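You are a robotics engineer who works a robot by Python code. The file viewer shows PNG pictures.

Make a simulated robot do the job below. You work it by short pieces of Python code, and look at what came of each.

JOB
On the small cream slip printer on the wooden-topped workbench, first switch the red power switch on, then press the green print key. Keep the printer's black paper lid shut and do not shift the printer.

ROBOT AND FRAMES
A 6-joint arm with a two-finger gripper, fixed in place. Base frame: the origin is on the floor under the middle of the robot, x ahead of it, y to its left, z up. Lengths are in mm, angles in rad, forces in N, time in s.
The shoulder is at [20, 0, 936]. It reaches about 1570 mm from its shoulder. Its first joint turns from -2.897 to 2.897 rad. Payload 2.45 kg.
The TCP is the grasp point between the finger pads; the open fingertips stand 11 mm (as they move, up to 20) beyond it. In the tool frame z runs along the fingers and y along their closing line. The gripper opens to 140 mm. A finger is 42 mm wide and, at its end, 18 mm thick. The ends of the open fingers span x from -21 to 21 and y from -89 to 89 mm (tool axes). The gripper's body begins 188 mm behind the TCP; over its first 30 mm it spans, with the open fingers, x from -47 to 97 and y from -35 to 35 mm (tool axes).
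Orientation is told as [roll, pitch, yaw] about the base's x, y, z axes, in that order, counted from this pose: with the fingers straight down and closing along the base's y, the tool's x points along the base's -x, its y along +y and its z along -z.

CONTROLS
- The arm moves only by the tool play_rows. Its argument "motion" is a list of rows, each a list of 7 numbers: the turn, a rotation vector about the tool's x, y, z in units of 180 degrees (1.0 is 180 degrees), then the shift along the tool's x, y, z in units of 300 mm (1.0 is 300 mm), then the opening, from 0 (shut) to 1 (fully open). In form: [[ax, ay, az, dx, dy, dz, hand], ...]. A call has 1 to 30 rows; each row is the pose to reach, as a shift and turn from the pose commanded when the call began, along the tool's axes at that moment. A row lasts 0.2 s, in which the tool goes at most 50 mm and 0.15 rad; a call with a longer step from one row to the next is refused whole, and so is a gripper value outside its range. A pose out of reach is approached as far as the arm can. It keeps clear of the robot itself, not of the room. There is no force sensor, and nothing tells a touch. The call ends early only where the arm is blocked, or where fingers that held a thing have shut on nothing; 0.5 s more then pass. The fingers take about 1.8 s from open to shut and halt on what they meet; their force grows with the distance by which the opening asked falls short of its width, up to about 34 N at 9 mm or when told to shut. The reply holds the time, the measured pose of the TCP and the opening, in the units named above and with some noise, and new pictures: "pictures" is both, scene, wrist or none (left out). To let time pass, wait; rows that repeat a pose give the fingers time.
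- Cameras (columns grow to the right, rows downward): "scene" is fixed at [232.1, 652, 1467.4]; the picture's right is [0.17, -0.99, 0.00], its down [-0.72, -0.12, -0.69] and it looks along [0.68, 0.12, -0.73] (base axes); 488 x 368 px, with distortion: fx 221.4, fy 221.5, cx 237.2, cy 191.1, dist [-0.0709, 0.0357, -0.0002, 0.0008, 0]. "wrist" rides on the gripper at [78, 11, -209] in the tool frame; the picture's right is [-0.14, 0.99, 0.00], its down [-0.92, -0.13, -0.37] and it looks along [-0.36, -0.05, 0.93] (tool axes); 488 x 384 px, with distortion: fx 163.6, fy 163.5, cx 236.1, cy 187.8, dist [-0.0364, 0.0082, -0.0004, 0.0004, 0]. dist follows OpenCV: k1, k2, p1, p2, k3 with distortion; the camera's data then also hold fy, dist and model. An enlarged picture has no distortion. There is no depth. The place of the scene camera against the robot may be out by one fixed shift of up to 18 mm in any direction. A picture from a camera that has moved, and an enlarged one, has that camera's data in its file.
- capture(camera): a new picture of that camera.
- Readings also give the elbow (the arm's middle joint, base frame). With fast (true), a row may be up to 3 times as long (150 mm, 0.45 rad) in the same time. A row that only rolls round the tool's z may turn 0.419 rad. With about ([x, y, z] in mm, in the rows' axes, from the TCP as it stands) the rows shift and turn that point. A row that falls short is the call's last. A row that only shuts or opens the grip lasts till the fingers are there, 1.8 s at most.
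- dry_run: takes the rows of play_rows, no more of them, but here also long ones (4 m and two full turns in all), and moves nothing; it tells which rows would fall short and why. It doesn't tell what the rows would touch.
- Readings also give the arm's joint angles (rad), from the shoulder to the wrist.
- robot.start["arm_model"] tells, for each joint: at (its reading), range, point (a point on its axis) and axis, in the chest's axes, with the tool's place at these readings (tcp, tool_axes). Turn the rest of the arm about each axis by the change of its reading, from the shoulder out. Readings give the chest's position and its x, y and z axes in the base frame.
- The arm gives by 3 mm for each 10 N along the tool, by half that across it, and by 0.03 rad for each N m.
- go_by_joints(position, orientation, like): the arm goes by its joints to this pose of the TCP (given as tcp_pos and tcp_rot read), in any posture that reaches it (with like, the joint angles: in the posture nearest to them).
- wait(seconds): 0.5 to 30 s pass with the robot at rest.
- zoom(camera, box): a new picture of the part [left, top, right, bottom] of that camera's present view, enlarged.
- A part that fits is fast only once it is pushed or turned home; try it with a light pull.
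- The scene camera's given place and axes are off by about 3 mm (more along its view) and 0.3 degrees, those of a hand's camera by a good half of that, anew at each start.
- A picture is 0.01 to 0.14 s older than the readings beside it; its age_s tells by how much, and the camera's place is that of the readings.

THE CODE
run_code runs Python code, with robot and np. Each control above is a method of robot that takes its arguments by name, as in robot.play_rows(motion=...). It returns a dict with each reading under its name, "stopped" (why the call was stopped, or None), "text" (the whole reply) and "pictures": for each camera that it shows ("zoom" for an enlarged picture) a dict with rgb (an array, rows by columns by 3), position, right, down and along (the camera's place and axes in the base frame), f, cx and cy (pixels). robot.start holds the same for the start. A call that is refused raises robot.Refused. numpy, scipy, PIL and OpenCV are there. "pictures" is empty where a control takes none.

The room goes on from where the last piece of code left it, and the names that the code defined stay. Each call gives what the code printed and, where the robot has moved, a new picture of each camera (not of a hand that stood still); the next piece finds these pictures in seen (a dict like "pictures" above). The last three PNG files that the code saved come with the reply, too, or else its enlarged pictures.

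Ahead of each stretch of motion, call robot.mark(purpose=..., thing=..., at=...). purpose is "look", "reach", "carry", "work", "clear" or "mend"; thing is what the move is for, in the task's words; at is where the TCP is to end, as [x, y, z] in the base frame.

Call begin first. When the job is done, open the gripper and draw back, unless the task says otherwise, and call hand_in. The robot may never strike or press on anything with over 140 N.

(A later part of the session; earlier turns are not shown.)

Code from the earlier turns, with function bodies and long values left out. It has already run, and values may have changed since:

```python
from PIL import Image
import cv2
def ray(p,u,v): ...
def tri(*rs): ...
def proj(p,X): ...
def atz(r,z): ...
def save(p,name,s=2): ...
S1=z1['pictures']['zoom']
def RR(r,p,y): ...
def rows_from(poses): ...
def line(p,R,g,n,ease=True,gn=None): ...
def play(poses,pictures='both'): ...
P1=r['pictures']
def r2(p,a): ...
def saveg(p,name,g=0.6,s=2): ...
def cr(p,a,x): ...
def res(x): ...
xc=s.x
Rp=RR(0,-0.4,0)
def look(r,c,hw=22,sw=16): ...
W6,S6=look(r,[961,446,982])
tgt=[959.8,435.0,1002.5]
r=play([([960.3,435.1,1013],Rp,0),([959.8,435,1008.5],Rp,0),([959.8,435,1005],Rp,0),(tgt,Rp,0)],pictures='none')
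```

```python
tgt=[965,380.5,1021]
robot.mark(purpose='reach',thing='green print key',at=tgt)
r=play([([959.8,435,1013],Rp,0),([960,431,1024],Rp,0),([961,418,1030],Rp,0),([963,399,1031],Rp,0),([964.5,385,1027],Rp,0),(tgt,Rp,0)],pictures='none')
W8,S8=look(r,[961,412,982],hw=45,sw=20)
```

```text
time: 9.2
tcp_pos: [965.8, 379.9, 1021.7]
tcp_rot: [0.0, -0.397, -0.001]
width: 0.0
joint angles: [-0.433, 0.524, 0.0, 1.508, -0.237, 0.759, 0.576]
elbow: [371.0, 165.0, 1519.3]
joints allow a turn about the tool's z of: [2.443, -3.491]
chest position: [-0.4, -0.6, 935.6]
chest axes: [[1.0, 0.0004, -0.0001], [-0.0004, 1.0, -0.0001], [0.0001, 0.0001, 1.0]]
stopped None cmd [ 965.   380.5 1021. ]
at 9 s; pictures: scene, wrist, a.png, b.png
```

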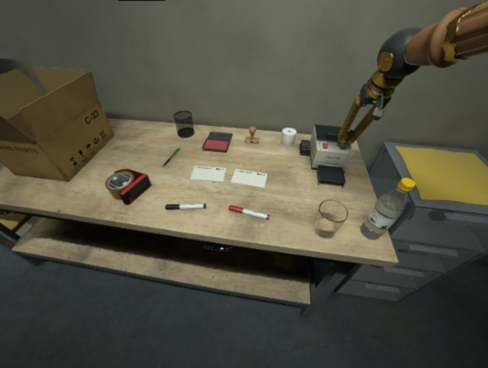

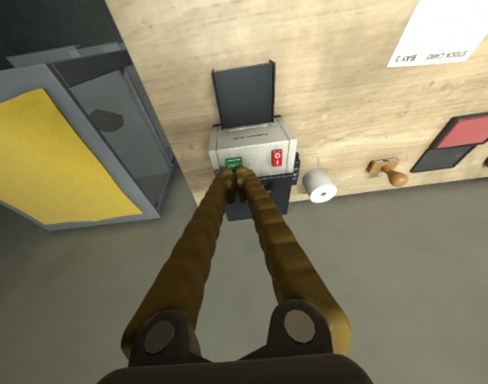

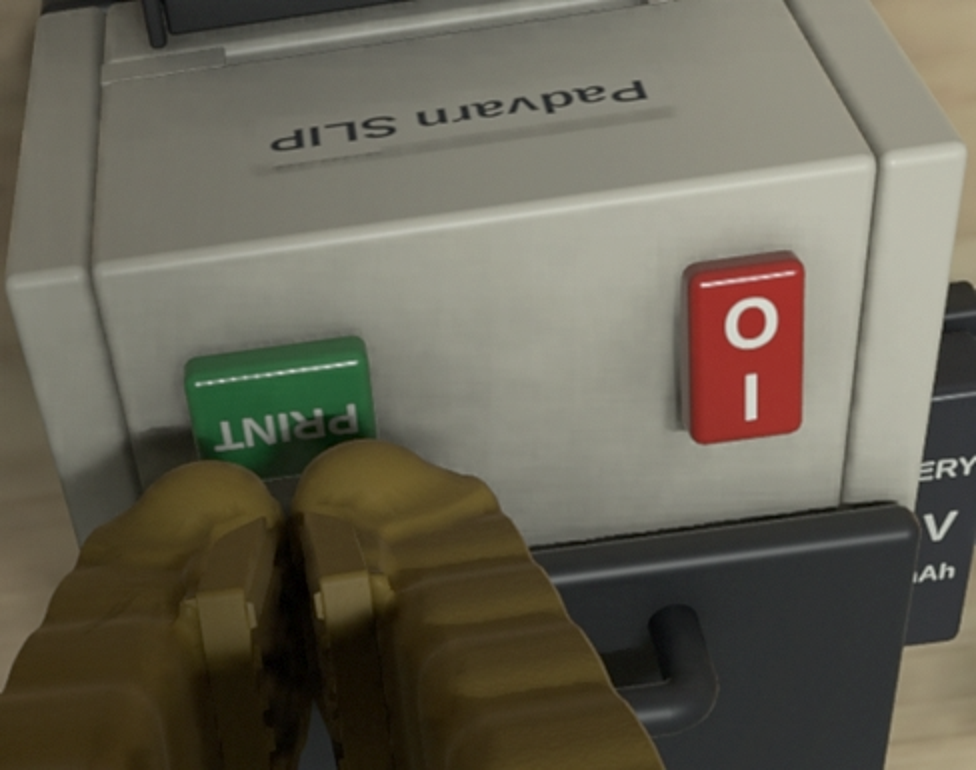

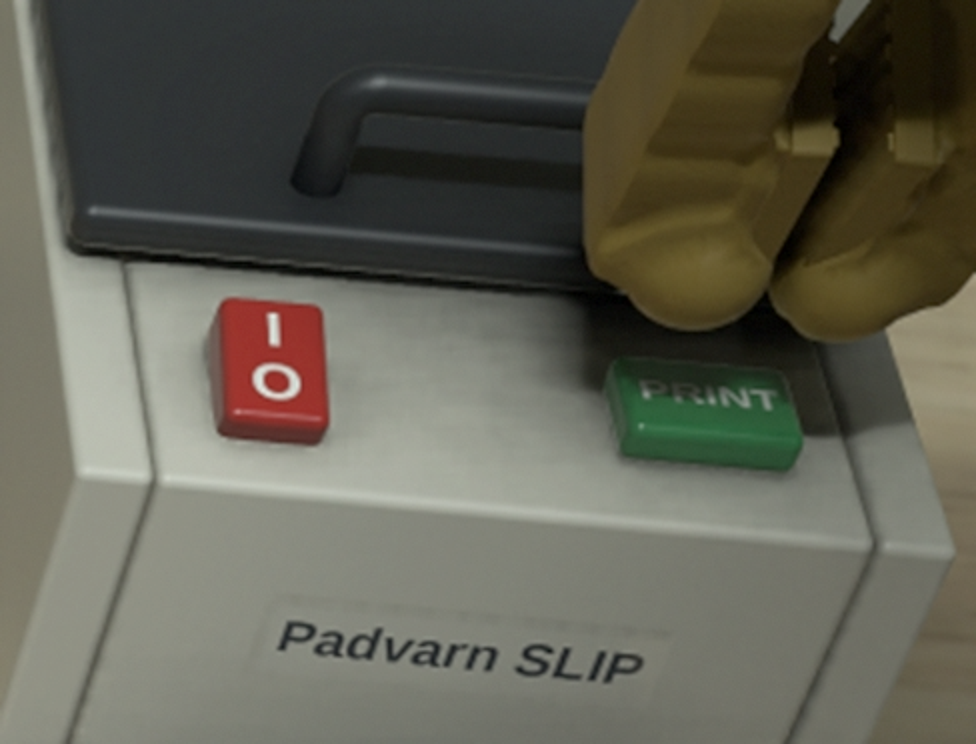

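```python
tgt=[965.5,380.5,1001]
robot.mark(purpose='work',thing='green print key',at=tgt)
r=play([([965.3,380.5,1014],Rp,0),([965.5,380.5,1008],Rp,0),([965.5,380.5,1004],Rp,0),(tgt,Rp,0)],pictures='none')
W9,S9=look(r,[950,400,975],hw=45,sw=20)
```

```text
time: 10.3
tcp_pos: [965.5, 380.5, 1003.4]
tcp_rot: [-0.002, -0.397, -0.001]
width: 0.0
joint angles: [-0.433, 0.534, 0.0, 1.525, -0.248, 0.733, 0.588]
elbow: [380.7, 168.0, 1517.1]
joints allow a turn about the tool's z of: [2.443, -3.491]
chest position: [-0.4, -0.6, 935.6]
chest axes: [[1.0, 0.0004, -0.0001], [-0.0004, 1.0, -0.0001], [0.0001, 0.0001, 1.0]]
stopped None cmd [ 965.5  380.5 1001. ]
at 10 s; pictures: scene, wrist, a.png, b.png
```

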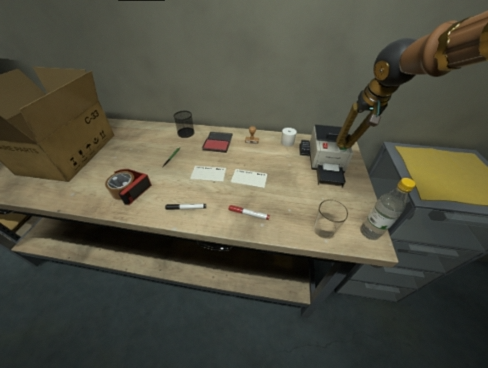

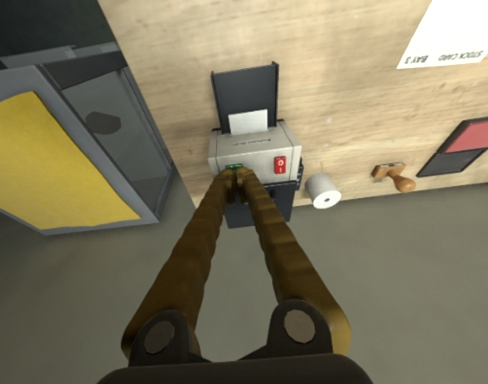

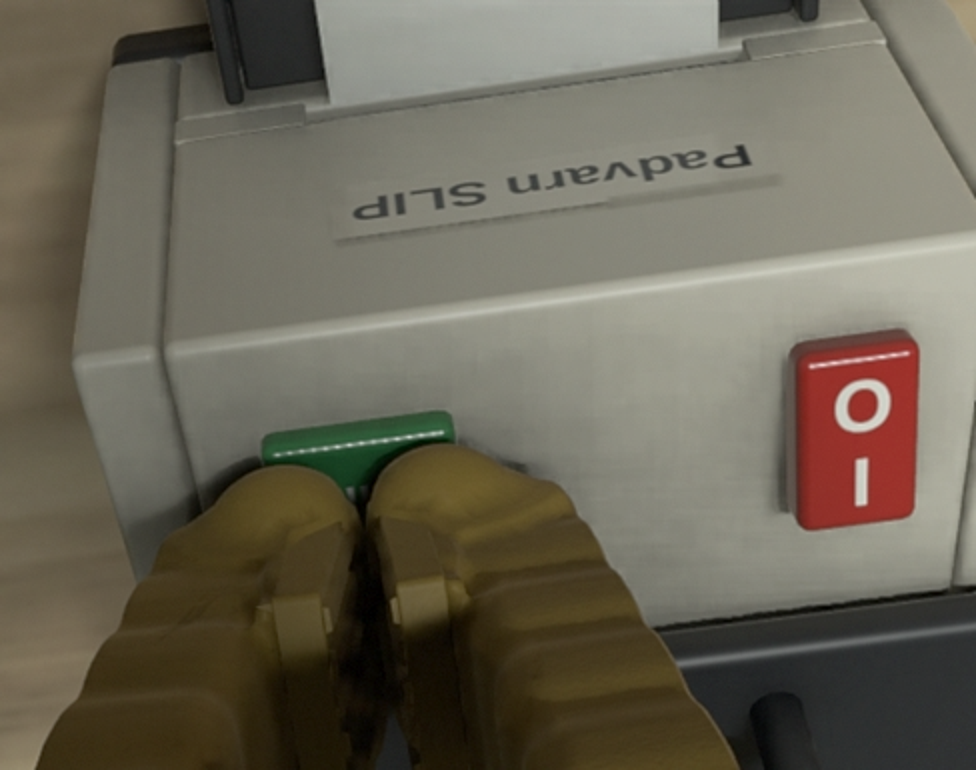

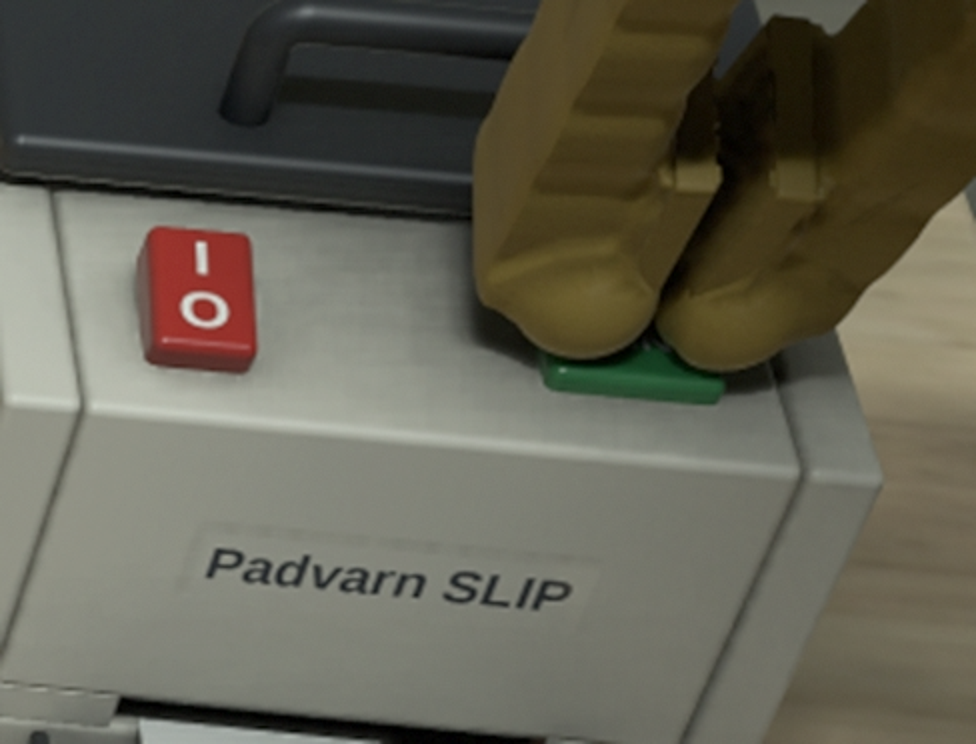

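```python
tgt=[922,385,1150]
robot.mark(purpose='clear',thing='slip printer',at=tgt)
path=[([965.5,380.5,1012],0),([964,380.5,1029],0),([959,381,1050],.12),([952,382,1072],.28),([944,383,1094],.44),([936,384,1114],.6),([929,384.5,1131],.75),([924,385,1144],.9),(tgt,1)]
r=play([(p,Rp,g) for p,g in path],pictures='none')
SE=robot.zoom(camera='scene',box=[290,115,370,195])['pictures']['zoom']
Image.fromarray(np.hstack([S1['rgb'],SE['rgb']])).save('a.png')
g=lambda p:cv2.cvtColor(p['rgb'],cv2.COLOR_RGB2GRAY)
m=cv2.matchTemplate(g(SE),g(S1)[165:215,150:355],cv2.TM_CCOEFF_NORMED);print('printer shift px',np.array(cv2.minMaxLoc(m)[3])-[150,165])
```

```text
time: 12.6
tcp_pos: [921.6, 382.9, 1149.1]
tcp_rot: [-0.001, -0.403, 0.001]
width: 120.4
joint angles: [-0.457, 0.414, 0.0, 1.45, -0.216, 0.925, 0.557]
elbow: [310.8, 144.9, 1557.8]
joints allow a turn about the tool's z of: [2.443, -3.491]
chest position: [-0.4, -0.6, 935.6]
chest axes: [[1.0, 0.0004, -0.0001], [-0.0004, 1.0, -0.0001], [0.0001, 0.0001, 1.0]]
stopped None cmd [ 922.  385. 1150.]
printer shift px [0 0]
at 13 s; pictures: scene, wrist, a.png
```

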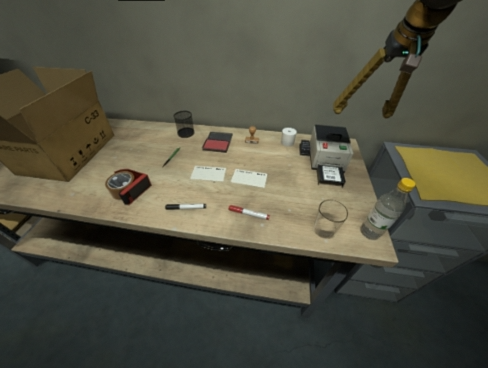

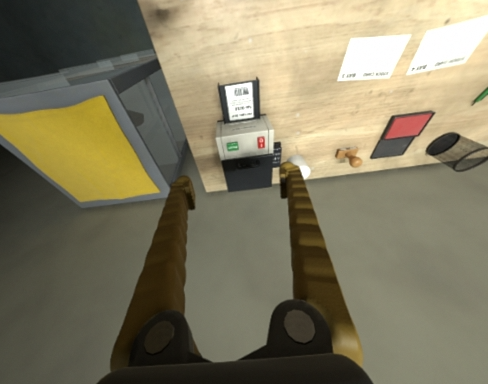

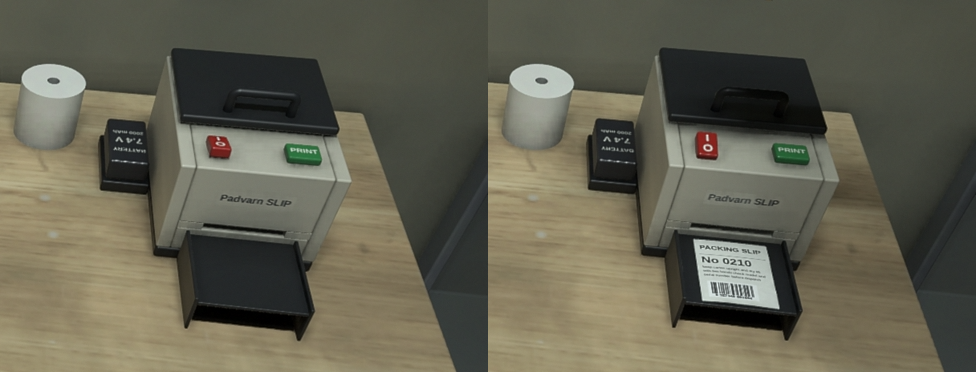

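Request:
hand_in()

```text
Handed in.
```

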